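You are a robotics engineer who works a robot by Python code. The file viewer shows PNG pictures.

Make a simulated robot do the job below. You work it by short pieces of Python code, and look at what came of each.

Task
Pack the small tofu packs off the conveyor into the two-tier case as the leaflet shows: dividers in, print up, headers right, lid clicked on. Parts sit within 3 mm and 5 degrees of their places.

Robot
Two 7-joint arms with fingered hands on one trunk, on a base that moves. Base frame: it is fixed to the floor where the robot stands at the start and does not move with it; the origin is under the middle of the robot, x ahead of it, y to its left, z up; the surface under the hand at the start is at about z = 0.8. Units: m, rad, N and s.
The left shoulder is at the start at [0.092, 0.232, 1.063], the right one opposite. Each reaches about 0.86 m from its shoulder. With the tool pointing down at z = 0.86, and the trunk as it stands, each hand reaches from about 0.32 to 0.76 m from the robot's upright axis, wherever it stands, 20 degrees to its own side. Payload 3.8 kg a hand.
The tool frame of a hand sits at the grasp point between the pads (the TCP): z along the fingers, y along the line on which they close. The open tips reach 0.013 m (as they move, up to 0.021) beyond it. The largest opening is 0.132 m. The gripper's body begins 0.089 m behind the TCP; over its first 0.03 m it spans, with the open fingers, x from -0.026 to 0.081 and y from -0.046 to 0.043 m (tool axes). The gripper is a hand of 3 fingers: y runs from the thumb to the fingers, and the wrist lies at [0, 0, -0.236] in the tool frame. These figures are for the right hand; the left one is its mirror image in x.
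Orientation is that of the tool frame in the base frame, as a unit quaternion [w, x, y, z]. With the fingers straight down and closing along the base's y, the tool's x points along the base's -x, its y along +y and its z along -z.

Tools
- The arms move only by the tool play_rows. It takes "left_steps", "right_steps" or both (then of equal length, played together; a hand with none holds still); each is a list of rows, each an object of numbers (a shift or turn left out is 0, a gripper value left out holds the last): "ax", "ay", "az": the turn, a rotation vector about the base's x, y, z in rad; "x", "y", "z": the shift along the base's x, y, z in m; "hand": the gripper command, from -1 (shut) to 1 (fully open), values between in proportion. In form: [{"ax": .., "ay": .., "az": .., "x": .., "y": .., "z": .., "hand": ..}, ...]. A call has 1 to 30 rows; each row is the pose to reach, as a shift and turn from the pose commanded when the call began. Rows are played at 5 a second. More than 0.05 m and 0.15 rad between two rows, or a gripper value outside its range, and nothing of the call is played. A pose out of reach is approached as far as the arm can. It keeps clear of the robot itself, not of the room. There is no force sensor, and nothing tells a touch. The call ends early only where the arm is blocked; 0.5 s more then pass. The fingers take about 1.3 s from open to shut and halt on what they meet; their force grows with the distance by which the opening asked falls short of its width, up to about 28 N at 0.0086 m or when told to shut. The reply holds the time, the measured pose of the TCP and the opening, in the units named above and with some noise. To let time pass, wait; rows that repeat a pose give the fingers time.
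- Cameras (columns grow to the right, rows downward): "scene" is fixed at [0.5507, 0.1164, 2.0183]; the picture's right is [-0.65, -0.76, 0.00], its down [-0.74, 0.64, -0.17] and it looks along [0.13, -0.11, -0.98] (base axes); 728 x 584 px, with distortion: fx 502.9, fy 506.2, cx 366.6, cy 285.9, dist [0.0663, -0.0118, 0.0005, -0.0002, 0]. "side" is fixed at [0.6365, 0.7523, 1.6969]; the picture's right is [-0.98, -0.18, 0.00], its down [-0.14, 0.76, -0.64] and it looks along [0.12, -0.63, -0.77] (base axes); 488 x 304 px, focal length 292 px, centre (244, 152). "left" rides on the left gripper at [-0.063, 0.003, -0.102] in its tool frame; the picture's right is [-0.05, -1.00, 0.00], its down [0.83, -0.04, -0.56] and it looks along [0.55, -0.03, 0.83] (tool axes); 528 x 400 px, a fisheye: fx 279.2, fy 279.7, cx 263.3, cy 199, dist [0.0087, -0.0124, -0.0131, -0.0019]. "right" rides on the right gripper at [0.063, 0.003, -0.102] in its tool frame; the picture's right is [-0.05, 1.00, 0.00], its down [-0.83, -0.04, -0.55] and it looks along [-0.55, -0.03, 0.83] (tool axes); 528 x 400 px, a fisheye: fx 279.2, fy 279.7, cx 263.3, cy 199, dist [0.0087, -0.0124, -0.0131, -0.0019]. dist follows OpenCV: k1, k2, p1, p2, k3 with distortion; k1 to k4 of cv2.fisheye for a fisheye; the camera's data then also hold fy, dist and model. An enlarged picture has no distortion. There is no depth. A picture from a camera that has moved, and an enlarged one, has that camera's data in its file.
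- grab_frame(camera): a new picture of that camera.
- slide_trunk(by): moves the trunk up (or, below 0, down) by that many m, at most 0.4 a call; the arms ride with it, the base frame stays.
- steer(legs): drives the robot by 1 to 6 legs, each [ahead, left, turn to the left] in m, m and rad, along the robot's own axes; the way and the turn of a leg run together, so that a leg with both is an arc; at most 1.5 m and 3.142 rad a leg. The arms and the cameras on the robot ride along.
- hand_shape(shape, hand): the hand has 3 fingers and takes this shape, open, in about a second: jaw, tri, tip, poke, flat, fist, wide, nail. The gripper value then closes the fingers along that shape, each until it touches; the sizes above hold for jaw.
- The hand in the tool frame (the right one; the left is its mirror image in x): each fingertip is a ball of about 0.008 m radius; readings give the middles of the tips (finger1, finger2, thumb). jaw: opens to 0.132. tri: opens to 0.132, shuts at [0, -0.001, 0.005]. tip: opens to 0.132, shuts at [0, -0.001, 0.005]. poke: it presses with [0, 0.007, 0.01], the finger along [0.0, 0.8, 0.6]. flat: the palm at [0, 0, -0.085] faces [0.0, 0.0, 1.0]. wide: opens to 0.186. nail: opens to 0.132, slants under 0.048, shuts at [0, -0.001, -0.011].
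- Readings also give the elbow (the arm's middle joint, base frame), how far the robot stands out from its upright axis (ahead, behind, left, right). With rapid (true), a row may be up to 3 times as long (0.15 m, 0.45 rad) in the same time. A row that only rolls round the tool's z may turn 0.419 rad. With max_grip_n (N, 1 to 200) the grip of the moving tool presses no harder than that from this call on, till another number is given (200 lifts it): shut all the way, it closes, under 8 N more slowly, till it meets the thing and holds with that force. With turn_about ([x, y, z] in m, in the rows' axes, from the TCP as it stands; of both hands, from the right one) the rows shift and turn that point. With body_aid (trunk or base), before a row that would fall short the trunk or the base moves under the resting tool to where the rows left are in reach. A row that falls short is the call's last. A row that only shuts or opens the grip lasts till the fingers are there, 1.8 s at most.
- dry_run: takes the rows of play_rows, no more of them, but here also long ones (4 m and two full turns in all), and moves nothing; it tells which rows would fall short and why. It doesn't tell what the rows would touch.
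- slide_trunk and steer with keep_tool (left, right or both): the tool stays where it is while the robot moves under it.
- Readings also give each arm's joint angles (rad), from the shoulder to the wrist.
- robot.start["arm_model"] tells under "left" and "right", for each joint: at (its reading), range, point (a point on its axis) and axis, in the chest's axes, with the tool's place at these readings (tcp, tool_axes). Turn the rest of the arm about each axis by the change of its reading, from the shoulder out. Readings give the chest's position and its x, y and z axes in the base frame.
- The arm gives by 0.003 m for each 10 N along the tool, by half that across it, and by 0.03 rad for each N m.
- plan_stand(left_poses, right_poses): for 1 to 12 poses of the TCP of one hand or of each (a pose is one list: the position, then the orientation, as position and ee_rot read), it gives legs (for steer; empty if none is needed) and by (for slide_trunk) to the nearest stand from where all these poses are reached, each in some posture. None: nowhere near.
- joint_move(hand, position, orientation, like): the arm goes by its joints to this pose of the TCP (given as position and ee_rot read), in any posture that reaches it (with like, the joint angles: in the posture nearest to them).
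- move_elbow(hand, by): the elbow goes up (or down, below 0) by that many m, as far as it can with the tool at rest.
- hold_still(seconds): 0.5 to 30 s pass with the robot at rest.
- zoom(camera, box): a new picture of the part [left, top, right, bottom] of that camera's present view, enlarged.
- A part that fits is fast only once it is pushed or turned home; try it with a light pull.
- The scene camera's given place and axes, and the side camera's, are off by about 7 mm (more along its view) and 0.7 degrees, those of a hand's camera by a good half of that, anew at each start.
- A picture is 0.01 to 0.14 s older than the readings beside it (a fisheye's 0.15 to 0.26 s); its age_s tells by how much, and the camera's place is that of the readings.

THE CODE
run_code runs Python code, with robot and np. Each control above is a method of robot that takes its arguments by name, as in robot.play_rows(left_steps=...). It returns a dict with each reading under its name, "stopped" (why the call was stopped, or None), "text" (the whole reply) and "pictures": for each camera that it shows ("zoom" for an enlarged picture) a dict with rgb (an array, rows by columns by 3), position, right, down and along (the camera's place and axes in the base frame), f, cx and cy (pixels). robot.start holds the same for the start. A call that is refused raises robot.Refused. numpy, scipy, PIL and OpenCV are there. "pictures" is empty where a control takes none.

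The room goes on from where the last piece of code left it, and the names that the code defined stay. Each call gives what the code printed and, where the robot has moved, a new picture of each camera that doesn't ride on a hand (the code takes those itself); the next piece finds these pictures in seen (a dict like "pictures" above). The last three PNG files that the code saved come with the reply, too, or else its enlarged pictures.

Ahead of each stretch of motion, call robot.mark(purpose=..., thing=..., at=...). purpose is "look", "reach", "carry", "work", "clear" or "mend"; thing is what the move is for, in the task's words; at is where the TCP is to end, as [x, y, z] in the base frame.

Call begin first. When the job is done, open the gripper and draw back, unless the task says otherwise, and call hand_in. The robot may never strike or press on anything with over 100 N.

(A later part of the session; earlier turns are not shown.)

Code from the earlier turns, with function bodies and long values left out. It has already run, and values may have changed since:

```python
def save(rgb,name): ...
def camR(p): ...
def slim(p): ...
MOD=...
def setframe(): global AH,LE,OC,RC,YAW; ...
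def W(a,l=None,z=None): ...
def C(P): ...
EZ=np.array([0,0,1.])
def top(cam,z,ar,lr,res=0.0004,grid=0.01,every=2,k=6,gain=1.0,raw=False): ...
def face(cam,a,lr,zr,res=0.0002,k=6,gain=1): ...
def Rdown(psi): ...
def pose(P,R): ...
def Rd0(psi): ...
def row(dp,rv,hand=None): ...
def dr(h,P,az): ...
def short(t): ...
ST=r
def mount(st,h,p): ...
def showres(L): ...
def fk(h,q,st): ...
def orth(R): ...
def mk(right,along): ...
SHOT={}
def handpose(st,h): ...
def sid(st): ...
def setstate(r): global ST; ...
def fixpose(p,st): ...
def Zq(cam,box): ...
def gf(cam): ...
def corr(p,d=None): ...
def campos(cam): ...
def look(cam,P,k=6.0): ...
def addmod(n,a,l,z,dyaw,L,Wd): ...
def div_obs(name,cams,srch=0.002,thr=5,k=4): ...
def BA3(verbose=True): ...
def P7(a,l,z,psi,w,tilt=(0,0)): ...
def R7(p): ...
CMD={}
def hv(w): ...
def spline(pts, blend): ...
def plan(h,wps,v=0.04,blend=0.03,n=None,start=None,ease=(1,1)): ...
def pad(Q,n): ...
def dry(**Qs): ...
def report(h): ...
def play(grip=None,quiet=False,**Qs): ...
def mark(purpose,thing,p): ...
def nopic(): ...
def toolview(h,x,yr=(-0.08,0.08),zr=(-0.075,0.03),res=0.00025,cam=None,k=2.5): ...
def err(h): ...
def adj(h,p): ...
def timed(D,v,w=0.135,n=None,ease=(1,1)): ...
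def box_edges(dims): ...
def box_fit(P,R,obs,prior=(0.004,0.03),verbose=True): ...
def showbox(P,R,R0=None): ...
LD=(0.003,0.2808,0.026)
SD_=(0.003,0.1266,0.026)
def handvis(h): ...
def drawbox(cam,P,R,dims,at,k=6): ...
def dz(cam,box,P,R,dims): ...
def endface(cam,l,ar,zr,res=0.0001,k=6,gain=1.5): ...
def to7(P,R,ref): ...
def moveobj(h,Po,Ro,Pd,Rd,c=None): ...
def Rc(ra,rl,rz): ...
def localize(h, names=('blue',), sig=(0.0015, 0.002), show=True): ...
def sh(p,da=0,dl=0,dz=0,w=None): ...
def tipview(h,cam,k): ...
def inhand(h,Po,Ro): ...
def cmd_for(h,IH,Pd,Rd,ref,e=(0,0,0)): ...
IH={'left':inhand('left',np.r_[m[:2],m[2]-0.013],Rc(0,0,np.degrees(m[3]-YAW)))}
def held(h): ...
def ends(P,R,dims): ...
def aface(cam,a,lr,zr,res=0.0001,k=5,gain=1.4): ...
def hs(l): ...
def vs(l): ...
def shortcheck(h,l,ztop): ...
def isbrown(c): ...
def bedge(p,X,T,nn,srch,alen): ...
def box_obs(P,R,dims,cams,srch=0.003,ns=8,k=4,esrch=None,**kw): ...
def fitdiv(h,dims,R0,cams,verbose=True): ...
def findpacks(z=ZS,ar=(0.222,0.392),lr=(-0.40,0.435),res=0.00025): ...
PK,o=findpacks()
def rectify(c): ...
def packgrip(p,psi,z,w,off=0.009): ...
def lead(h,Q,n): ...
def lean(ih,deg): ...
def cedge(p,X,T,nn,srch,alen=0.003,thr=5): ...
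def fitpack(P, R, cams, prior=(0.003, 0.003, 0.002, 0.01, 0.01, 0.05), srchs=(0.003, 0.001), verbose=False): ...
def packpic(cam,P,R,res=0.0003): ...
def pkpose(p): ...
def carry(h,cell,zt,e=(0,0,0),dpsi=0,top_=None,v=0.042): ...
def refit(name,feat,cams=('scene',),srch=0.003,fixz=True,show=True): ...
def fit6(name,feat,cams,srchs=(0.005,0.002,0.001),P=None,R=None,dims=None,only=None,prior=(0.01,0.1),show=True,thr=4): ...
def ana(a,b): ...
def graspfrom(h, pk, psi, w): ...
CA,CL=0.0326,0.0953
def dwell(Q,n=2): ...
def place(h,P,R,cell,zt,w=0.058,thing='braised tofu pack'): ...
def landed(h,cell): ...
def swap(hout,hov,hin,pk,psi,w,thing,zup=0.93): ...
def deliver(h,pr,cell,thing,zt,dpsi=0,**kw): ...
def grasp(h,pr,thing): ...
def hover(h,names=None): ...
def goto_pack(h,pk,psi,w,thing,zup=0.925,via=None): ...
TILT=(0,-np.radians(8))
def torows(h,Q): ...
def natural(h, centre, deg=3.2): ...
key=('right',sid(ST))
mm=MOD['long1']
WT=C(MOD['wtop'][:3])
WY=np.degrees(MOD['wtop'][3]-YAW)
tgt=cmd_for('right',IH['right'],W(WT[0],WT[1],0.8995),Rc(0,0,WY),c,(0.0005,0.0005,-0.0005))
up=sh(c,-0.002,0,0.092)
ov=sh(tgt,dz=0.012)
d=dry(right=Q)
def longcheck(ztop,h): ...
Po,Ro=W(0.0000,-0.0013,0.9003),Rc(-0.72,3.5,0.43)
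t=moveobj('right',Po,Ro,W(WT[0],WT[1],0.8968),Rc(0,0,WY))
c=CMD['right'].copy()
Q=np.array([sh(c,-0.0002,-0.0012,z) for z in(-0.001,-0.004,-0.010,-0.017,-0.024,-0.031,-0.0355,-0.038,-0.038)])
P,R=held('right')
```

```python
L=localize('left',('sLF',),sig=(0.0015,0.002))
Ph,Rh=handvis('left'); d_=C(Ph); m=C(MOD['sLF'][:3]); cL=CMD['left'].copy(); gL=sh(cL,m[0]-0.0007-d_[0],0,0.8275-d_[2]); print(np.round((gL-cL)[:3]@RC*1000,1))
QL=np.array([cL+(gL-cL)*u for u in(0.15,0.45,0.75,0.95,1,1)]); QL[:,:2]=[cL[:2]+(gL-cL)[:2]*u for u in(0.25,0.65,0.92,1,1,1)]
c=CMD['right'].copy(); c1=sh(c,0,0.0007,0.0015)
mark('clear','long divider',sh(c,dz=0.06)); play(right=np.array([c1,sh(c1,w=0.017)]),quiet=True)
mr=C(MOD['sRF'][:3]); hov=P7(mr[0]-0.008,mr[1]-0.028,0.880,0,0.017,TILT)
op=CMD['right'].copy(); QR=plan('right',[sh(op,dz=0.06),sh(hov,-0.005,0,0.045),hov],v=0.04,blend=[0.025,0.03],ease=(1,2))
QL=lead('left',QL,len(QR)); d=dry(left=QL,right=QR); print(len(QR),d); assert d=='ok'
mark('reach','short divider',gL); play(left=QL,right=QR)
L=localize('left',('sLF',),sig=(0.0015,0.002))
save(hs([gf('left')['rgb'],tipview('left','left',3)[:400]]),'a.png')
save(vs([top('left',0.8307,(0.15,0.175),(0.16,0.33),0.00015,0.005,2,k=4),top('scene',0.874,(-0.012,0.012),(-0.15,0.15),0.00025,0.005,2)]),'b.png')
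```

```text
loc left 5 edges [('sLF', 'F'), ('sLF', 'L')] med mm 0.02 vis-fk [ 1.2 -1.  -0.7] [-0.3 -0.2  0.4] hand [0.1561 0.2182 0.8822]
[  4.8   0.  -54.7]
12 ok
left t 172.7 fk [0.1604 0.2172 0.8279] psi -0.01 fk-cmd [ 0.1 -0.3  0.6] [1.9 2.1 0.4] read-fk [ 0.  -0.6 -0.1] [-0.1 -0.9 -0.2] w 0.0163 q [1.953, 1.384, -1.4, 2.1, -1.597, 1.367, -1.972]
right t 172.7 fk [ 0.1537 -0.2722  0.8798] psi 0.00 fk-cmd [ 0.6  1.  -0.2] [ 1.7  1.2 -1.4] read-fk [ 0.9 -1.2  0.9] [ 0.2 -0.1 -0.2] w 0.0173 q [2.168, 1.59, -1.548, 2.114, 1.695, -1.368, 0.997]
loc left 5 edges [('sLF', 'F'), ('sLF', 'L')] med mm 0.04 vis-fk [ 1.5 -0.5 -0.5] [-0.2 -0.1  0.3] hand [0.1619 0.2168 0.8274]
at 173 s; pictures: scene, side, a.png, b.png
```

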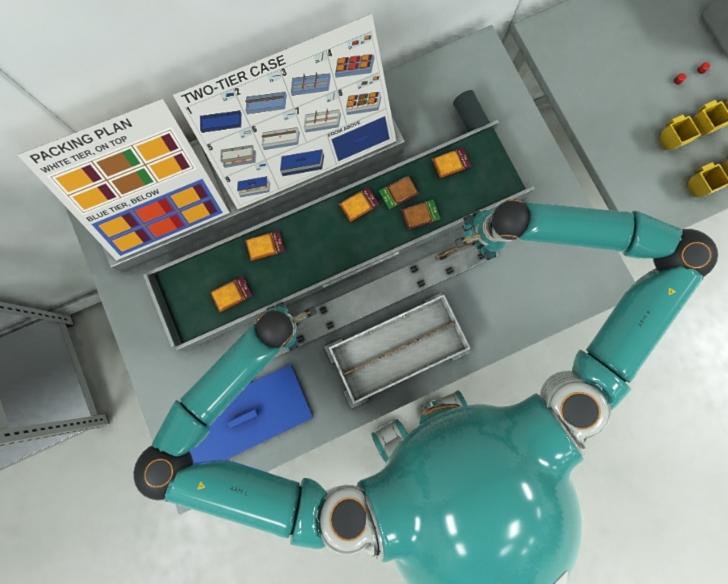

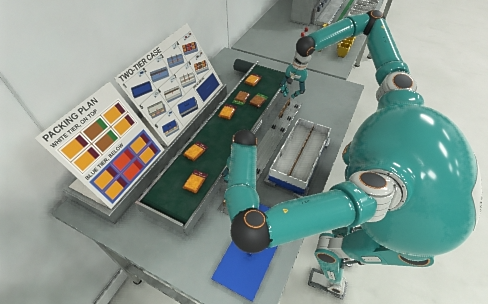

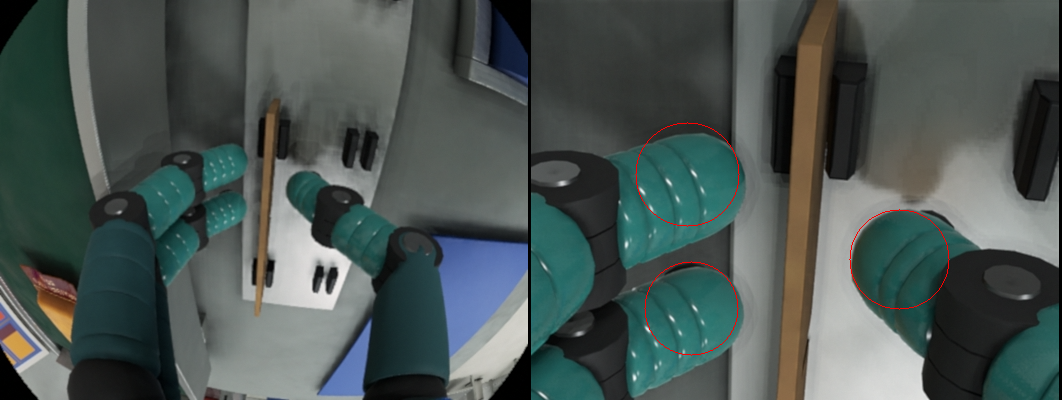

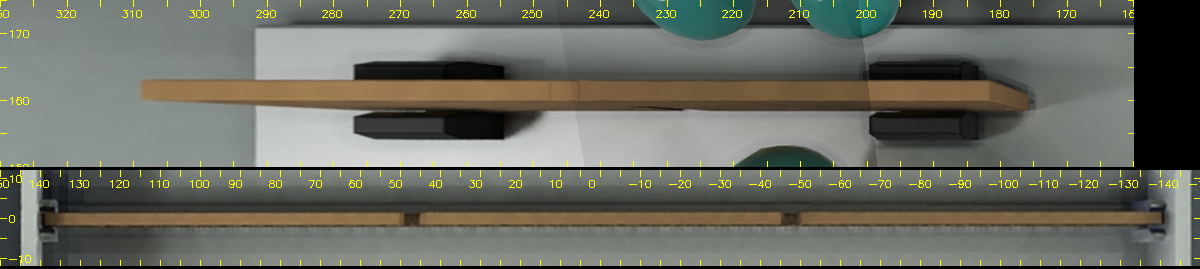

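```python
mm=MOD['sLF']; IH['left']=natural('left',np.r_[mm[:2],mm[2]-0.013],7.0); print(IH['left'][0])
c=sh(CMD['left'],w=0)
mark('reach','short divider',c); play(left=[c],grip=28,quiet=True); print(ST['left_gripper_width'])
ref=c.copy(); ref[3]+=np.pi/2
tgt=cmd_for('left',IH['left'],W(WT[0],WT[1]+0.0476,0.8995),Rc(0,0,90+WY),ref,(0.0,0.0,-0.0005))
up=sh(c,-0.002,0,0.095); ov=sh(tgt,dz=0.012)
Q=dwell(plan('left',[sh(c,0,0,0.02),up,ov,tgt],v=0.033,blend=[0.005,0.02,0.02],start=c,ease=(1,2))); d=dry(left=Q); print(len(Q),d); assert d=='ok'
mark('carry','short divider',tgt); play(left=Q)
L=localize('left',('wtop',),sig=(0.002,0.002))
P,R=held('left'); showbox(P,R,Rc(0,0,90))
P,R=fitdiv('left',SD_,Rc(0,0,90),['scene','left','side'])
def shortcheck(h,l,ztop):
    return hs([aface(h,0.0633,(l-0.015,l+0.015),(ztop-0.045,ztop+0.005),gain=1),aface(h,-0.0633,(l-0.015,l+0.015),(ztop-0.045,ztop+0.005),gain=1),top('scene',ztop,(-0.075,-0.025),(l-0.015,l+0.015),0.0001,0.005,1)])
save(hs([shortcheck('left',0.0472,0.9125),gf('left')['rgb'][:,100:430]]),'a.png')
```

```text
[ 0.0287 -0.0009  0.0096]
0.0
19 ok
left t 178.0 fk [0.0281 0.0464 0.9103] psi 89.97 fk-cmd [-0.3 -0.5  0.7] [-0.8 -2.4 -1.6] read-fk [-0.   0.4  0.3] [-1.9  2.  -0.8] w 0.0 q [2.379, 0.866, -1.447, 2.149, -1.208, 1.524, 0.183]
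loc left 6 edges [('wtop', 'L'), ('wtop', 'N'), ('wtop', 'R')] med mm 0.05 vis-fk [ 1.4  0.5 -0.8] [-0.1 -0.1 -0.1] hand [0.0295 0.0469 0.9095]
centre [0.0009 0.0472 0.8998] rot about a,l,z (deg) [-0.05 -0.14 -0.12]
scene e3 ax0 [-0.4 -0.4 -0.4]; scene e5 ax1 [0.1 0.1 0.1 0.  0.1]; scene e6 ax1 [-0.1 -0.3 -0.2 -0.2 -0.2]; left e0 ax0 [-0.1 -0.1 -0.1]; left e3 ax0 [-0. -0. -0.]; left e4 ax1 [ 0.1  0.   0.1 -1.6 -1.7  0.1  0.   0.   0.  -0.1]; left e7 ax1 [-0.1  0.   0.  -0.  -0.   0.   0.  -0.   0. ]; left e9 ax2 [-0.  0.]; left e10 ax2 [0. 0.]
sd [ 0.2  0.1  0.7 10.7  3.   1. ]
centre [0.0013 0.047  0.9013] rot about a,l,z (deg) [-0.66 -0.47 -0.61]
end -1 top [0.0645 0.0464 0.9148] bottom [0.0647 0.0461 0.8888]
end 1 top [-0.0621  0.0478  0.9138] bottom [-0.0619  0.0475  0.8878]
at 178 s; pictures: scene, side, a.png
```

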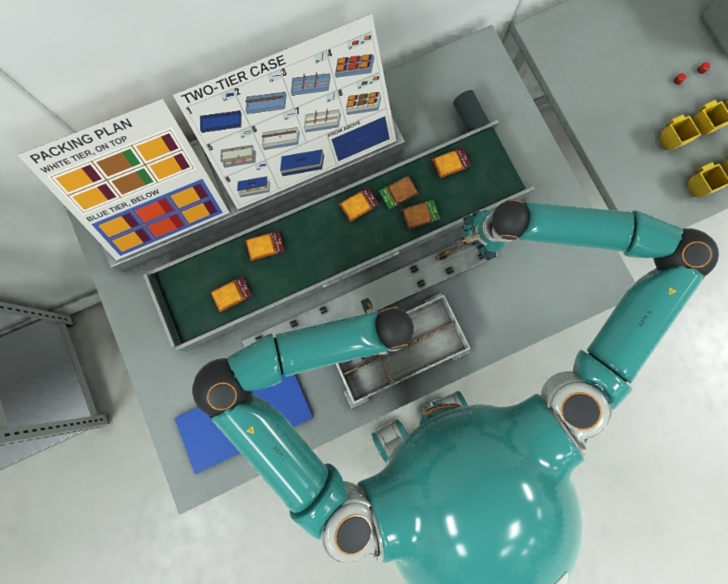

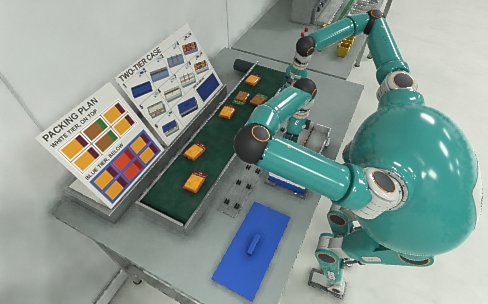

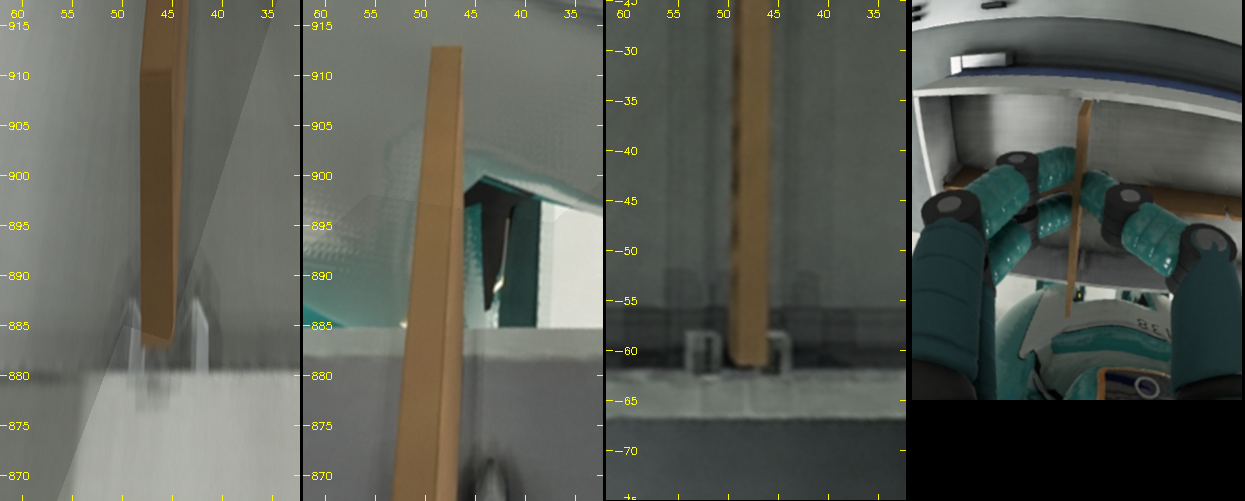

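```python
P=P+0.0002*AH; IH['left']=inhand('left',P,R)
t=moveobj('left',P,R,W(WT[0],WT[1]+0.0476,0.9013),Rc(0,0,90+WY))
Q=np.array([sh(t,0,0,z) for z in(-0.002,-0.005,-0.009,-0.015,-0.022,-0.029,-0.035,-0.040,-0.042,-0.042)])
mark('carry','short divider',Q[-1]); play(left=Q)
L=localize('left',('wtop',),sig=(0.002,0.002))
P,R=held('left'); showbox(P,R,Rc(0,0,90))
save(hs([shortcheck('left',0.0472,0.8743),gf('left')['rgb'][:,100:430]]),'a.png')
L=localize('right',('sRF',),sig=(0.002,0.002))
```

```text
left t 180.1 fk [0.0261 0.0474 0.8696] psi 90.53 fk-cmd [-0.6  0.1  2.2] [ 0.3  0.6 -2.8] read-fk [-0.2  0.8 -0.8] [0.1 0.4 3. ] w 0.0 q [2.309, 0.831, -1.499, 2.168, -1.297, 1.482, 0.223]
loc left 6 edges [('wtop', 'L'), ('wtop', 'N')] med mm 0.06 vis-fk [ 0.9  0.6 -0.8] [ 0.2  0.3 -0.4] hand [0.027  0.0479 0.8688]
centre [-0.0011  0.0479  0.8609] rot about a,l,z (deg) [ 0.08  0.19 -0.11]
loc right 5 edges [('sRF', 'F'), ('sRF', 'R')] med mm 0.07 vis-fk [2.6 0.1 0.2] [ 0.1 -0.2 -0.6] hand [ 0.1553 -0.2715  0.8804]
at 180 s; pictures: scene, side, a.png
```

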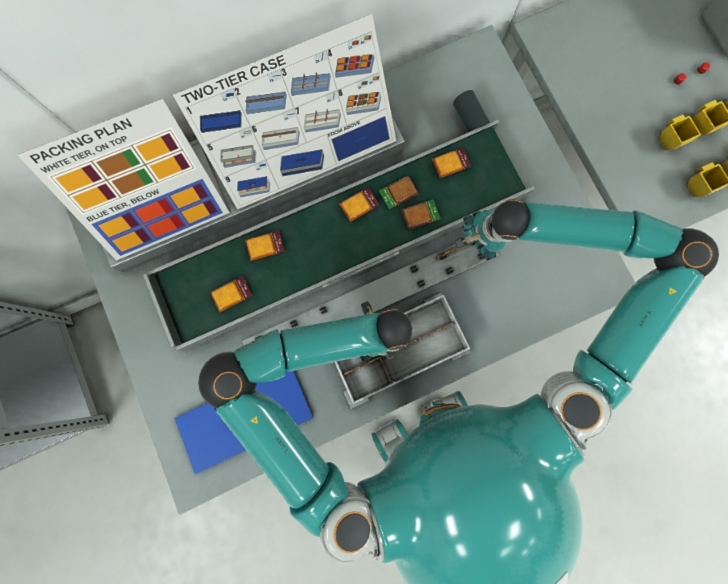

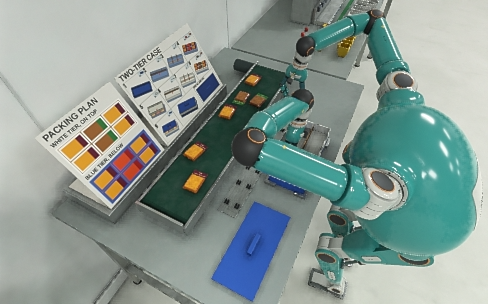

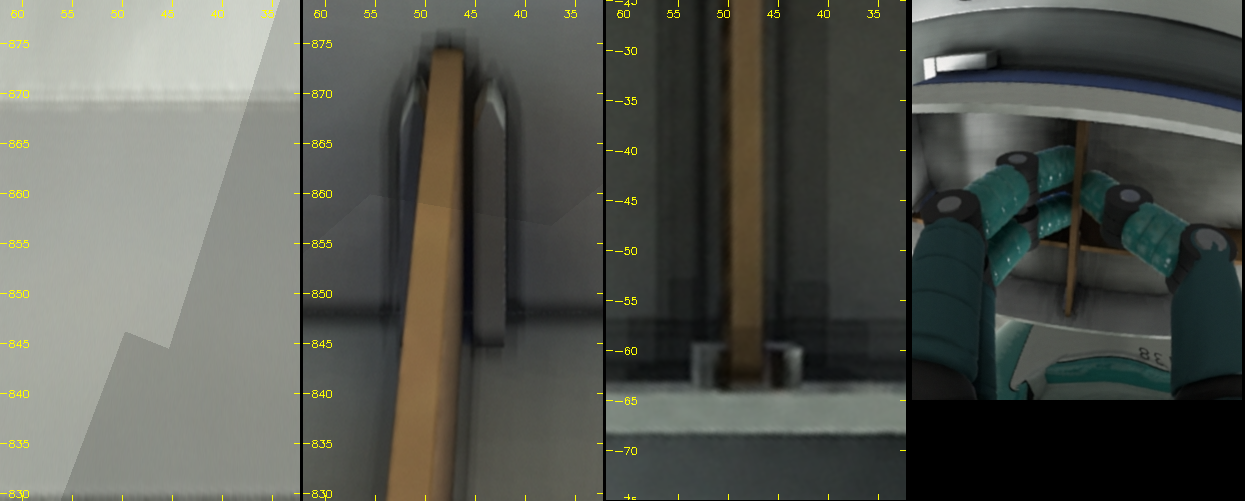

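```python
Ph,Rh=handvis('right'); d_=C(Ph); m=C(MOD['sRF'][:3]); cR=CMD['right'].copy(); gR=sh(cR,m[0]-0.0007-d_[0],-0.0015,0.8283-d_[2]); print(np.round((gR-cR)[:3]@RC*1000,1))
QR=np.array([cR+(gR-cR)*u for u in(0.15,0.45,0.75,0.95,1,1)]); QR[:,:2]=[cR[:2]+(gR-cR)[:2]*u for u in(0.25,0.65,0.92,1,1,1)]
c=CMD['left'].copy(); c1=sh(c,0.0003,0,0.0015)
mark('clear','short divider',sh(c,dz=0.06)); play(left=np.array([c1,sh(c1,w=0.017)]),quiet=True)
hovL=packgrip(PK[1],np.pi,0.915,0.058); op=CMD['left'].copy()
QL=plan('left',[sh(op,dz=0.06),sh(hovL,dz=0.015),hovL],v=0.04,blend=[0.025,0.02],ease=(1,1))
QR=lead('right',QR,len(QL)); d=dry(left=QL,right=QR); print(len(QL),d); assert d=='ok'
mark('reach','short divider',gR); play(left=QL,right=QR)
L=localize('right',('sRF',),sig=(0.002,0.002))
a=tipview('right','right',3)[:400]; b=top('right',0.8307,(0.15,0.175),(-0.33,-0.18),0.0002,0.005,2,k=4)
assert abs(C(handvis('right')[0])[0]-(m[0]-0.0007))<0.002
mm=MOD['sRF']; IH['right']=natural('right',np.r_[mm[:2],mm[2]-0.013],6.6); print(IH['right'][0])
c=sh(CMD['right'],w=0)
play(right=[c],grip=28,quiet=True); print(ST['right_gripper_width'])
ref=c.copy(); ref[3]+=np.pi/2
tgt=cmd_for('right',IH['right'],W(WT[0],WT[1]-0.0476,0.900),Rc(0,0,90+WY),ref,(0.0,0.0005,0.0))
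up=sh(c,-0.002,0,0.097); ov=sh(tgt,dz=0.012)
Q=dwell(plan('right',[sh(c,0,0,0.02),up,ov,tgt],v=0.033,blend=[0.005,0.02,0.02],start=c,ease=(1,2))); d=dry(right=Q); print(len(Q),d); assert d=='ok'
mark('carry','short divider',tgt); play(right=Q)
L=localize('right',('wtop',),sig=(0.002,0.002))
P,R=held('right'); showbox(P,R,Rc(0,0,90))
P,R=fitdiv('right',SD_,Rc(0,0,90),['scene','right','side'])
save(vs([hs([a,b]),hs([shortcheck('right',-0.048,0.9135),gf('right')['rgb'][:,100:430]])]),'a.png')
```

```text
[  5.2  -1.5 -52.1]
15 ok
left t 184.9 fk [0.2744 0.3093 0.9165] psi 183.05 fk-cmd [-0.5 -0.1  1.5] [-2.1 -1.1 -0. ] read-fk [-0.3 -0.7 -0.8] [-0.7  0.7  1.5] w 0.0577 q [2.222, 1.269, -1.607, 1.347, -1.272, 1.553, 0.583]
right t 184.9 fk [ 0.1581 -0.2732  0.8278] psi 0.00 fk-cmd [-0.2  1.5 -0.2] [ 2.6 -0.8 -1.6] read-fk [ 0.3 -0.9 -1. ] [-0.5  1.9 -2.7] w 0.0173 q [2.063, 1.555, -1.6, 2.11, 1.585, -1.251, 1.021]
loc right 5 edges [('sRF', 'F'), ('sRF', 'R')] med mm 0.05 vis-fk [ 2.2  0.2 -0. ] [ 0.1 -0.1 -0.5] hand [ 0.1603 -0.2729  0.8278]
[ 0.0278 -0.0009  0.01  ]
0.001
19 ok
right t 190.4 fk [ 0.0276 -0.0495  0.9095] psi 89.97 fk-cmd [ 0.1 -0.7 -0.5] [ 0.7  2.5 -1.4] read-fk [-0.6  1.5  1. ] [ 1.2 -1.4  1.5] w 0.0005 q [2.274, 1.061, -1.358, 2.279, 1.881, -1.36, 0.147]
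loc right 12 edges [('wtop', 'F'), ('wtop', 'L'), ('wtop', 'N'), ('wtop', 'R')] med mm 0.02 vis-fk [0.  0.5 0.6] [-0.1  0.3  0.4] hand [ 0.0276 -0.0491  0.9101]
centre [-0.0002 -0.0487  0.9002] rot about a,l,z (deg) [ 0.03  0.16 -0.08]
scene e3 ax0 [-0.1 -0.1 -0.1]; scene e5 ax1 [-0.2 -0.3 -0.3 -0.2 -0.1]; scene e6 ax1 [0.2 0.1 0.1 0.1 0.2 0.2]; right e1 ax0 [0.1 0.1 0.1]; right e4 ax1 [ 0.2 -0.2 -0.3  0.1  0.1  0.1  0.1  0.1]; right e7 ax1 [-0. -0.  0.  0.  0. -0. -0.  0.  0.]; right e8 ax2 [0.1 0. ]; side e1 ax0 [-0.5 -0.5 -0.5]; side e2 ax0 [-0.2 -0.2 -0.2]; side e5 ax1 [0.4 0.3 0.3 0.3 0.3]; side e6 ax1 [0.5 0.8 0.4 0.8 0.1 0.1 0.1 0.1 0.2]; side e9 ax2 [0.1 0.1]; side e10 ax2 [-0.6 -0.5]
sd [0.1 0.1 0.2 3.3 3.2 1.1]
centre [-0.0012 -0.0492  0.9022] rot about a,l,z (deg) [ 1.51 -0.22  0.13]
end -1 top [ 0.0621 -0.0494  0.9154] bottom [ 0.0622 -0.0487  0.8894]
end 1 top [-0.0645 -0.0496  0.9149] bottom [-0.0644 -0.049   0.8889]
at 190 s; pictures: scene, side, a.png
```

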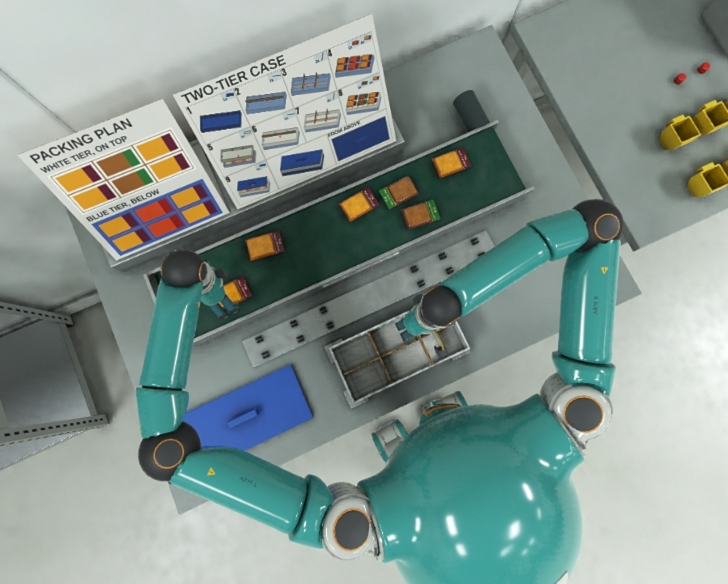

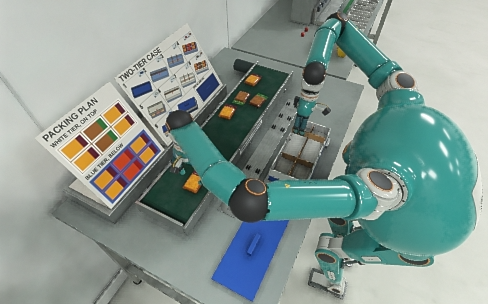

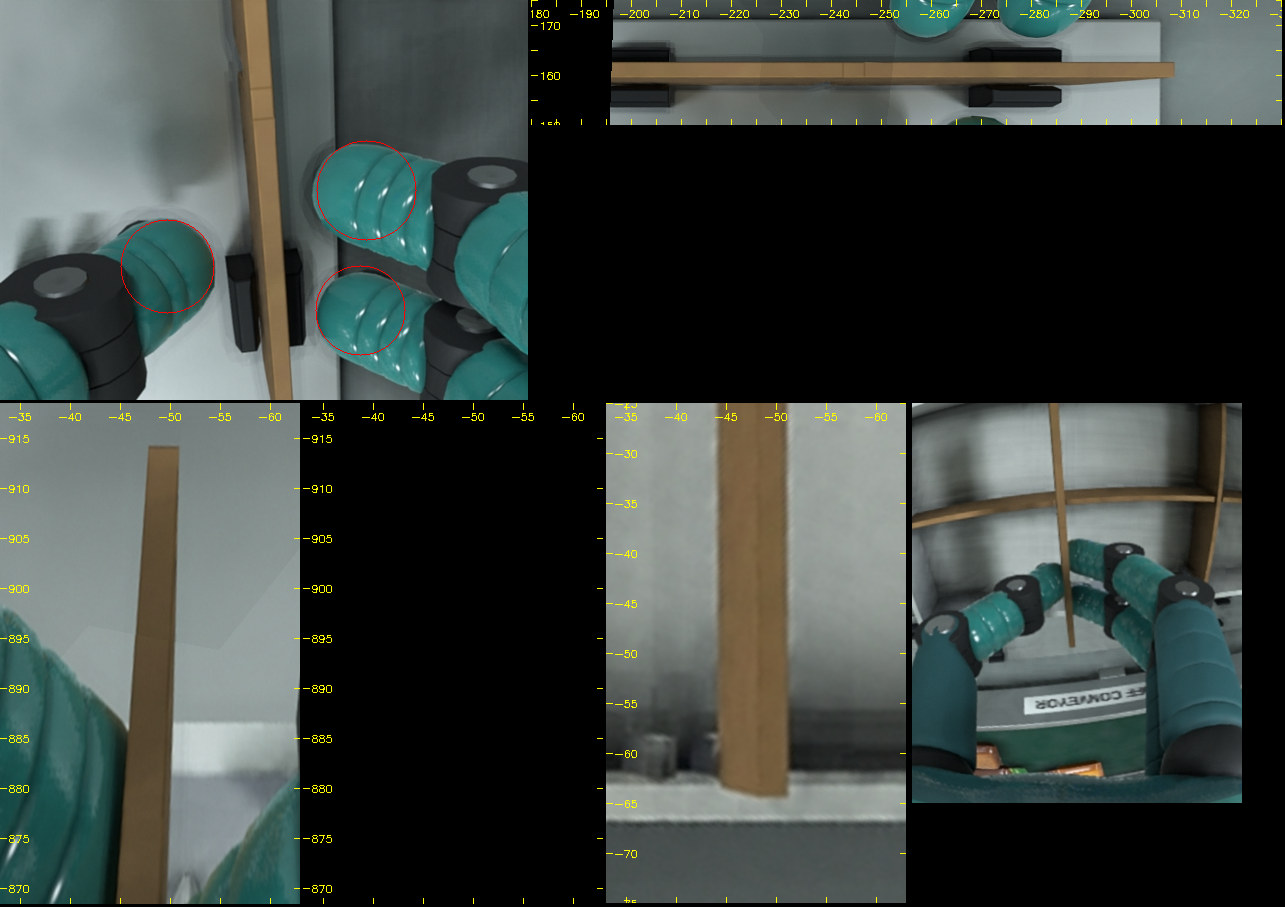

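```python
IH['right']=inhand('right',P,R)
t=moveobj('right',P,R,W(WT[0],WT[1]-0.0476,0.9022),Rc(0.3,0,0)@RC.T@Rc(0,0,90+WY))
Q=np.array([sh(t,0,0,z) for z in(-0.002,-0.0055,-0.009,-0.015,-0.022,-0.029,-0.036,-0.041,-0.043,-0.043)])
mark('carry','short divider',Q[-1]); play(right=Q)
L=localize('right',('wtop',),sig=(0.002,0.002))
P,R=held('right'); showbox(P,R,Rc(0,0,90))
save(hs([shortcheck('right',-0.048,0.8743),gf('right')['rgb'][:,100:430]]),'a.png')
```

```text
right t 192.5 fk [ 0.0282 -0.0484  0.8677] psi 89.81 fk-cmd [-0.2 -0.8  0.7] [ 3.7 -3.3  1.9] read-fk [-0.2  1.5  0.8] [-0.8 -0.3  0.8] w 0.0006 q [2.22, 1.018, -1.435, 2.297, 1.763, -1.312, 0.185]
loc right 11 edges [('wtop', 'F'), ('wtop', 'L'), ('wtop', 'N'), ('wtop', 'R')] med mm 0.03 vis-fk [0.4 0.7 0.4] [-1.1  0.5 -0.5] hand [ 0.0286 -0.0477  0.8681]
centre [-0.0001 -0.048   0.8601] rot about a,l,z (deg) [ 0.42 -0.32  0.11]
at 193 s; pictures: scene, side, a.png
```

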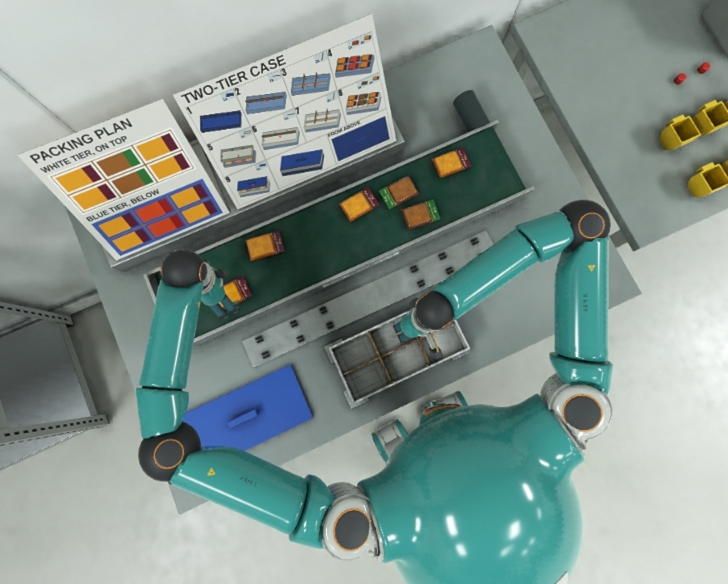

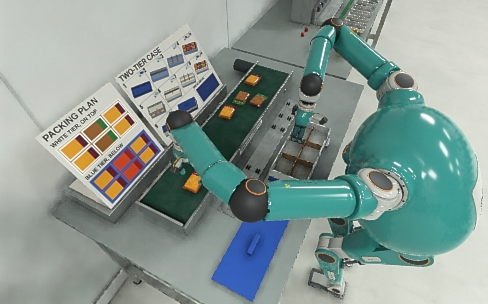

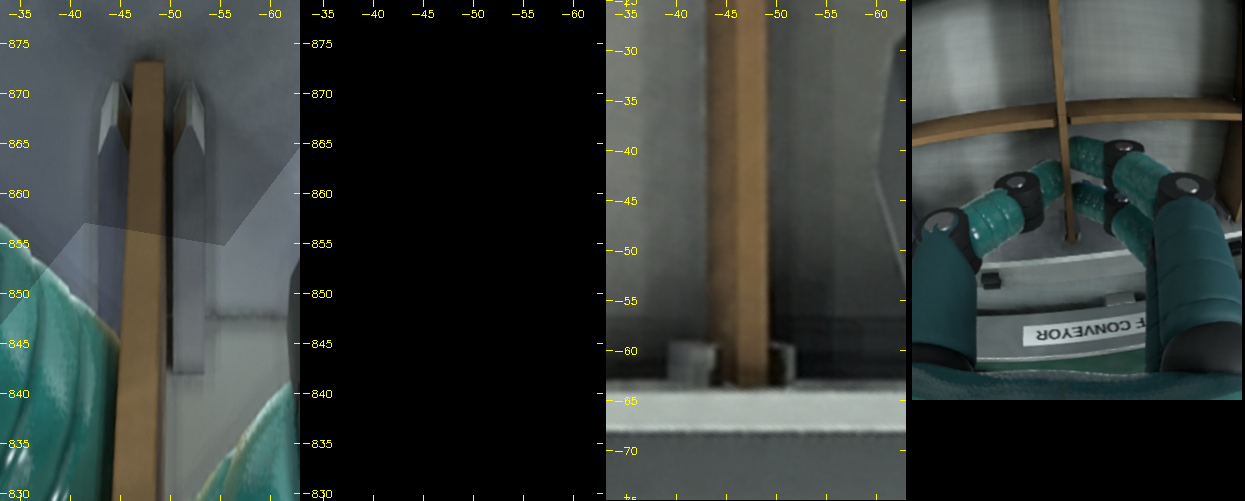

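```python
TIER=('wtop',); FLOOR=0.8476
def cellw(i,j): return (WT[0]+i*CA,WT[1]+j*CL)
PKn,_=findpacks()
for p in PKn:
    k=int(np.argmin([np.hypot(p['a']-q['a'],p['l']-q['l']) for q in PK])); PK[k].update(a=p['a']-0.0005,l=p['l'],yaw=p['yaw']); print(k,p['kind'],'%.4f %.4f %.1f'%(p['a'],p['l'],p['yaw']))
c=CMD['right'].copy(); c1=sh(c,0,0,0.001)
mark('clear','short divider',sh(c,dz=0.06)); play(right=np.array([c1,sh(c1,w=0.017)]),quiet=True)
PK[8]['yaw']=PK[8]['yaw']%360
hov=packgrip(PK[8],0,0.915,0.055); print(np.degrees(hov[3]-YAW))
pr=swap('right',hov,'left',PK[1],np.pi,0.058,'braised tofu pack',zup=0.935)
P,R=deliver('left',pr,cellw(1,1),'braised tofu pack',0.901)
save(hs([gf('left')['rgb'],packpic('left',P,R),gf('right')['rgb']]),'a.png')
```

```text
3 braised 0.3493 0.1851 -8.2
6 braised 0.3491 -0.0600 6.7
8 spice 0.3365 -0.1596 -176.6
9 spice 0.2648 -0.1832 -6.1
10 braised 0.3507 -0.3077 -3.3
183.36646056175232
pack 20 edges med 0.01 centre [0.2757 0.2982 0.871 ] rot about a,l,z (deg) [-0.02 -0.01  3.09]
grasp move [  0.5  -1.  -36.6] 0.11
15 ok
right t 197.4 fk [ 0.3373 -0.1684  0.9146] psi 183.37 fk-cmd [ 0.7  0.2 -0.4] [1.  0.4 0.6] read-fk [-1.9  0.6  0.9] [ 0.7 -1.6 -1.8] w 0.0529 q [2.142, 0.827, -1.328, 0.956, 1.688, -1.696, -2.583]
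left t 197.4 fk [0.2762 0.3068 0.8783] psi 183.16 fk-cmd [ 0.8 -1.6 -0. ] [-0.3 -2.5 -3.4] read-fk [-1.7  1.7  0.8] [-0.8  0.9  0.1] w 0.0574 q [2.182, 1.267, -1.642, 1.381, -1.285, 1.471, 0.597]
pack 20 edges med 0.03 centre [0.2768 0.298  0.8714] rot about a,l,z (deg) [-0.03 -0.04  3.07]
before closing [ 0.0088 -0.0001  0.007 ]
pack 20 edges med 0.03 centre [0.2782 0.2977 0.8716] rot about a,l,z (deg) [-0.02 -0.05  3.3 ]
width 0.0454 in hand [ 0.009  -0.0012  0.0068]
14 ok
left t 201.6 fk [0.03   0.1055 0.9018] psi 179.67 fk-cmd [-1.1  1.6  0.8] [2.  3.  1.6] read-fk [ 1.  -1.1  0.1] [-3.   0.6 -1.1] w 0.0454 q [2.447, 1.169, -1.583, 2.318, -1.204, 1.346, 1.59]
loc left 12 edges [('wtop', 'F'), ('wtop', 'N'), ('wtop', 'R')] med mm 0.03 vis-fk [ 0.2 -1.8 -0.6] [-0.3 -1.4  0.3] hand [0.0303 0.1036 0.9013]
centre [0.0315 0.0947 0.8945] rot about a,l,z (deg) [0.1  0.09 0.11]
pack 20 edges med 0.03 centre [0.0313 0.0944 0.8943] rot about a,l,z (deg) [0.14 0.08 0.1 ]
slip [0.2 0.2 0.2]
at 202 s; pictures: scene, side, a.png
```

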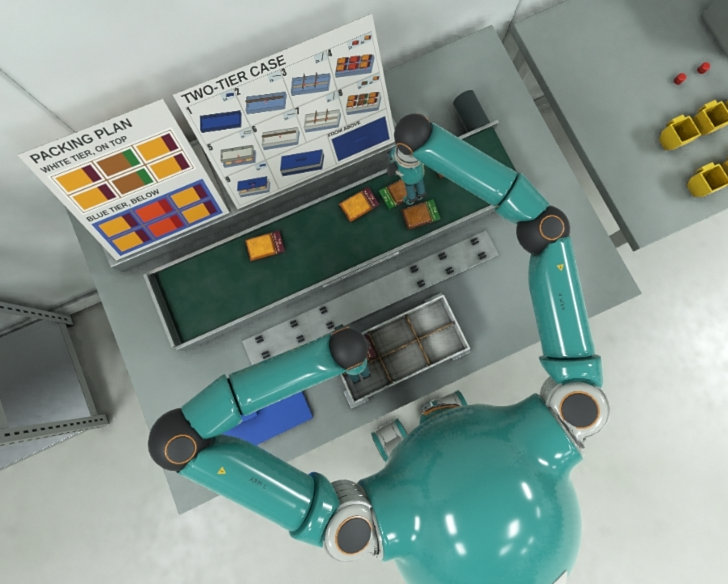

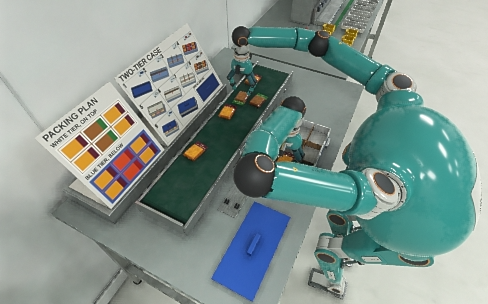

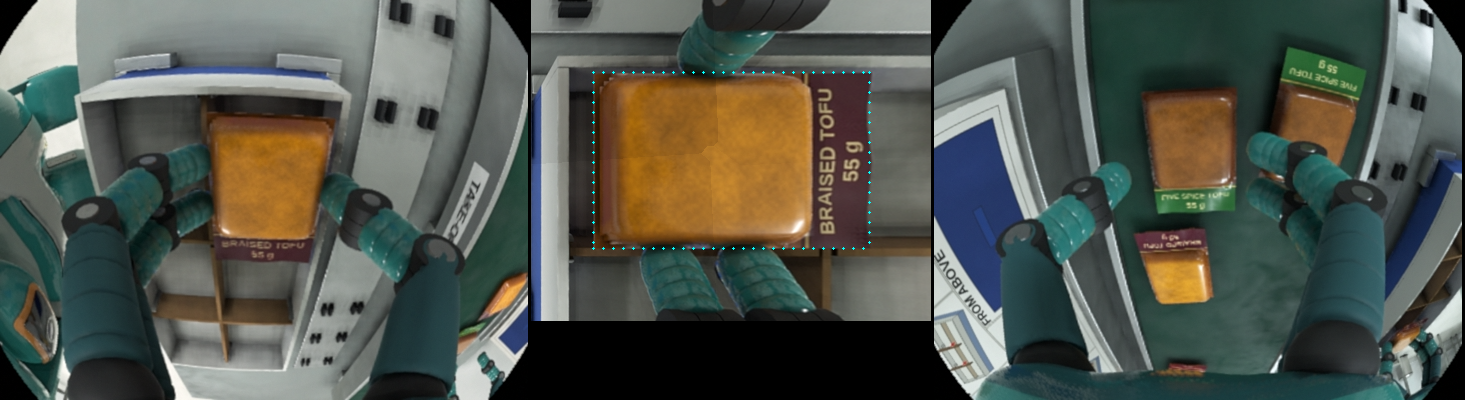

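```python
a=packpic('scene',P,R)
place('left',P,R,cellw(1,1),0.8952)
def landed(h,cell):
    L=localize(h,TIER,sig=(0.002,0.002))
    return hs([top(c,FLOOR+0.009,(cell[0]-0.042,cell[0]+0.042),(cell[1]-0.056,cell[1]+0.056),0.00025,0.005,2,k=2.5 if c==h else 6,gain=1.2) for c in(h,'scene')])
save(hs([a,landed('left',cellw(1,1))]),'a.png')
```

```text
left t 203.1 fk [0.0314 0.1051 0.8966] psi 179.57 fk-cmd [-0.6  0.9  1.7] [-0.5  1.   2.8] read-fk [ 0.6 -1.3 -0.5] [-0.5  2.6 -0.6] w 0.0572 q [2.435, 1.166, -1.588, 2.32, -1.222, 1.337, 1.593]
loc left 13 edges [('wtop', 'F'), ('wtop', 'N'), ('wtop', 'R')] med mm 0.04 vis-fk [ 0.2 -1.2 -1.7] [ 1.4 -0.8  1. ] hand [0.0316 0.1039 0.8949]
at 203 s; pictures: scene, side, a.png
```

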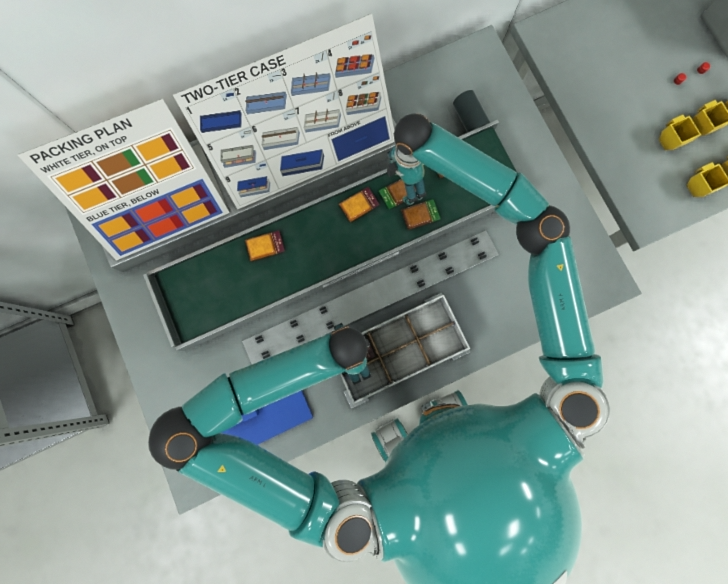

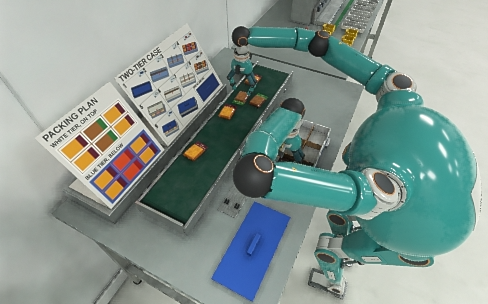

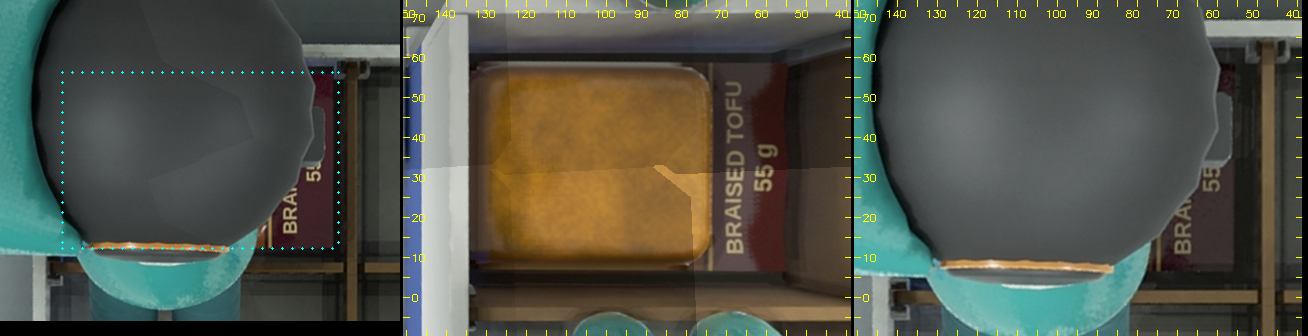

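```python
def graspfrom(h,pk,psi,w):
    P,R=fitpack(*pkpose(pk),[h],srchs=(0.004,0.0012)); Ph,Rh=handvis(h); M=RC.T@R; yaw=np.arctan2(M[1,0],M[0,0])
    T=P+R[:,1]*0.0085+EZ*0.0082+AH*pk.get('shift',0); g=CMD[h].copy(); g[:3]+=T-Ph; g[6]=w
    now=np.arctan2(Rh[1,1],Rh[0,1]); g[3]+=(YAW+psi+yaw-now+np.pi)%(2*np.pi)-np.pi
    print('grasp move',np.round((g-CMD[h])[:3]@RC*1000,1),round(np.degrees(g[3]-CMD[h][3]),2)); return g,(P,R)
PK[8]['shift']=0.001
pr=swap('left',packgrip(PK[3],np.pi,0.915,0.058),'right',PK[8],0,0.055,'five-spice tofu pack',zup=0.94)
a=packpic('right',*pr)
P,R=deliver('right',pr,cellw(1,0),'five-spice tofu pack',0.901,dpsi=-np.radians(183.4))
save(hs([a,gf('right')['rgb'],packpic('right',P,R),packpic('scene',P,R)])[:,:1560],'a.png')
```

```text
pack 20 edges med 0.02 centre [ 0.335 -0.158  0.871] rot about a,l,z (deg) [  -0.05    0.11 -176.72]
grasp move [  0.6   1.  -35.5] -0.04
11 ok
left t 205.7 fk [0.351  0.1925 0.9144] psi 171.75 fk-cmd [ 0.8 -1.5 -0.6] [-4.   0.6 -3.5] read-fk [-1.8  1.  -0.7] [-0.3  0.5  1.1] w 0.0573 q [2.231, 0.81, -1.578, 0.829, -1.272, 1.606, 0.337]
right t 205.7 fk [ 0.3383 -0.1668  0.8778] psi 183.33 fk-cmd [ 1.2  0.8 -1.6] [-0.8 -1.4  0.4] read-fk [-1.2  1.1  0.8] [ 0.8  1.4 -2.1] w 0.0534 q [2.089, 0.827, -1.36, 0.991, 1.684, -1.621, -2.566]
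pack 20 edges med 0.02 centre [ 0.3364 -0.1585  0.8706] rot about a,l,z (deg) [  -0.08    0.14 -176.66]
before closing [-0.0084  0.0015  0.0072]
pack 20 edges med 0.03 centre [ 0.3389 -0.1584  0.8709] rot about a,l,z (deg) [  -0.18    0.35 -176.06]
width 0.0463 in hand [-0.0084 -0.001   0.0069]
29 ok
right t 212.8 fk [0.0331 0.0087 0.9023] psi -0.59 fk-cmd [-0.3  0.7  1.3] [1.9 2.3 3.8] read-fk [-1.7  0.1 -0.1] [-2.   0.9  1.3] w 0.0463 q [2.468, 0.798, -1.55, 2.082, 1.951, -1.314, 1.751]
loc right 11 edges [('wtop', 'F'), ('wtop', 'N'), ('wtop', 'R')] med mm 0.03 vis-fk [-0.2 -0.3 -0.8] [ 0.   1.  -0.1] hand [0.0329 0.0084 0.9015]
centre [0.0318 0.     0.8946] rot about a,l,z (deg) [0.11 0.19 0.21]
pack 20 edges med 0.06 centre [0.0318 0.0002 0.8952] rot about a,l,z (deg) [0.16 0.18 0.52]
slip [ 0.2 -0.  -0.6]
at 213 s; pictures: scene, side, a.png
```

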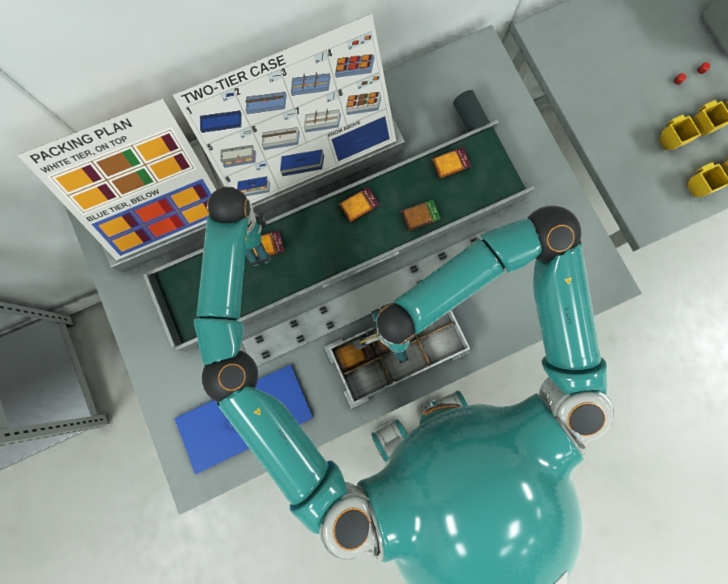

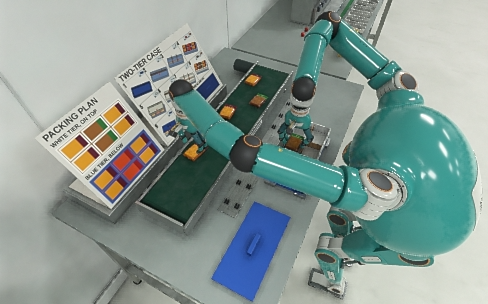

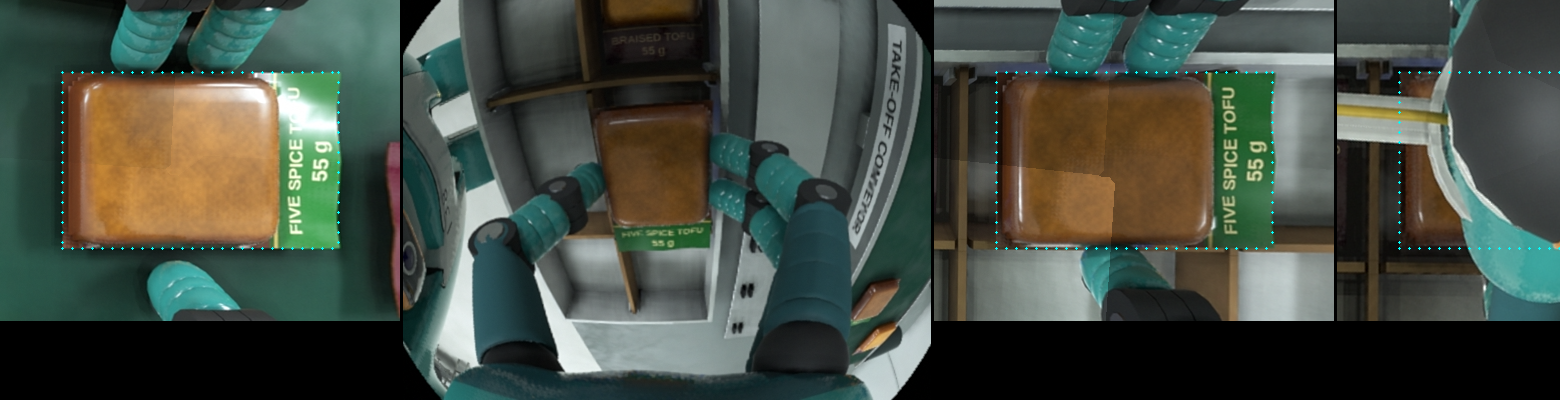

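```python
cw=cellw(1,0); place('right',P,R,(cw[0]+0.0003,cw[1]),0.8952,thing='five-spice tofu pack')
a=landed('right',cw)
PKn,_=findpacks()
for p in PKn:
    k=int(np.argmin([np.hypot(p['a']-q['a'],p['l']-q['l']) for q in PK])); PK[k].update(a=p['a']-0.0005,l=p['l'],yaw=p['yaw']); print(k,p['kind'],'%.4f %.4f %.1f'%(p['a'],p['l'],p['yaw']))
pr=swap('right',packgrip(PK[9],0,0.915,0.058),'left',PK[3],np.pi,0.058,'braised tofu pack',zup=0.94)
P,R=deliver('left',pr,cellw(-1,-1),'braised tofu pack',0.901)
save(vs([a,hs([gf('left')['rgb'],packpic('left',P,R),packpic('scene',P,R)])]),'a.png')
```

```text
right t 214.3 fk [0.0346 0.0075 0.8954] psi -1.11 fk-cmd [0.3 0.1 0.7] [0.3 4.  5.8] read-fk [-0.2 -1.9  0.5] [ 2.4 -0.4 -0. ] w 0.0574 q [2.456, 0.796, -1.56, 2.084, 1.936, -1.306, 1.758]
loc right 10 edges [('wtop', 'F'), ('wtop', 'N'), ('wtop', 'R')] med mm 0.03 vis-fk [ 0.4  0.5 -0.2] [ 0.4  0.4 -1.1] hand [0.0351 0.008  0.8952]
6 braised 0.3492 -0.0599 6.8
9 spice 0.2634 -0.1831 -4.4
10 braised 0.3506 -0.3077 -3.3
pack 20 edges med 0.02 centre [0.3499 0.1832 0.872 ] rot about a,l,z (deg) [ 0.01 -0.04 -8.32]
grasp move [  0.1  -1.3 -34.6] 0.04
10 ok
right t 216.8 fk [ 0.2646 -0.175   0.9149] psi -4.45 fk-cmd [ 1.  -0.9 -0.1] [-0.9 -0.1  4.6] read-fk [ 0.  -0.9  0.9] [ 1.2 -2.7  0.6] w 0.0574 q [2.283, 1.068, -1.604, 1.438, 1.894, -1.52, 0.909]
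left t 216.8 fk [0.351  0.1919 0.8804] psi 171.80 fk-cmd [ 0.9 -0.8 -0. ] [-4.1 -2.  -3.3] read-fk [-0.2  0.7  1.3] [ 1.5 -1.1  0.2] w 0.0573 q [2.19, 0.817, -1.611, 0.876, -1.265, 1.531, 0.358]
pack 20 edges med 0.02 centre [0.3493 0.1829 0.8722] rot about a,l,z (deg) [-0.01 -0.05 -8.35]
before closing [0.0091 0.0004 0.0082]
pack 20 edges med 0.02 centre [0.3512 0.1838 0.8718] rot about a,l,z (deg) [-0.03  0.01 -7.95]
width 0.0459 in hand [ 0.0091 -0.0011  0.0088]
17 ok
left t 221.5 fk [-0.0338 -0.0878  0.9011] psi 179.67 fk-cmd [ 0.1 -1.2  0.1] [-2.2 -3.2 -2. ] read-fk [-0.7 -0.1 -1.5] [-0.6  0.8 -0.3] w 0.0461 q [2.58, 0.51, -1.525, 2.014, -1.152, 1.243, 1.948]
loc left 6 edges [('wtop', 'F'), ('wtop', 'N'), ('wtop', 'R')] med mm 0.02 vis-fk [-1.4 -0.9 -1.2] [ 0.4  0.2 -0.6] hand [-0.0353 -0.0887  0.8998]
centre [-0.0342 -0.0979  0.8911] rot about a,l,z (deg) [-0.11 -0.17 -0.15]
pack 20 edges med 0.05 centre [-0.0344 -0.0981  0.891 ] rot about a,l,z (deg) [-0.07 -0.15 -0.22]
slip [0.2 0.3 0.1]
at 221 s; pictures: scene, side, a.png
```

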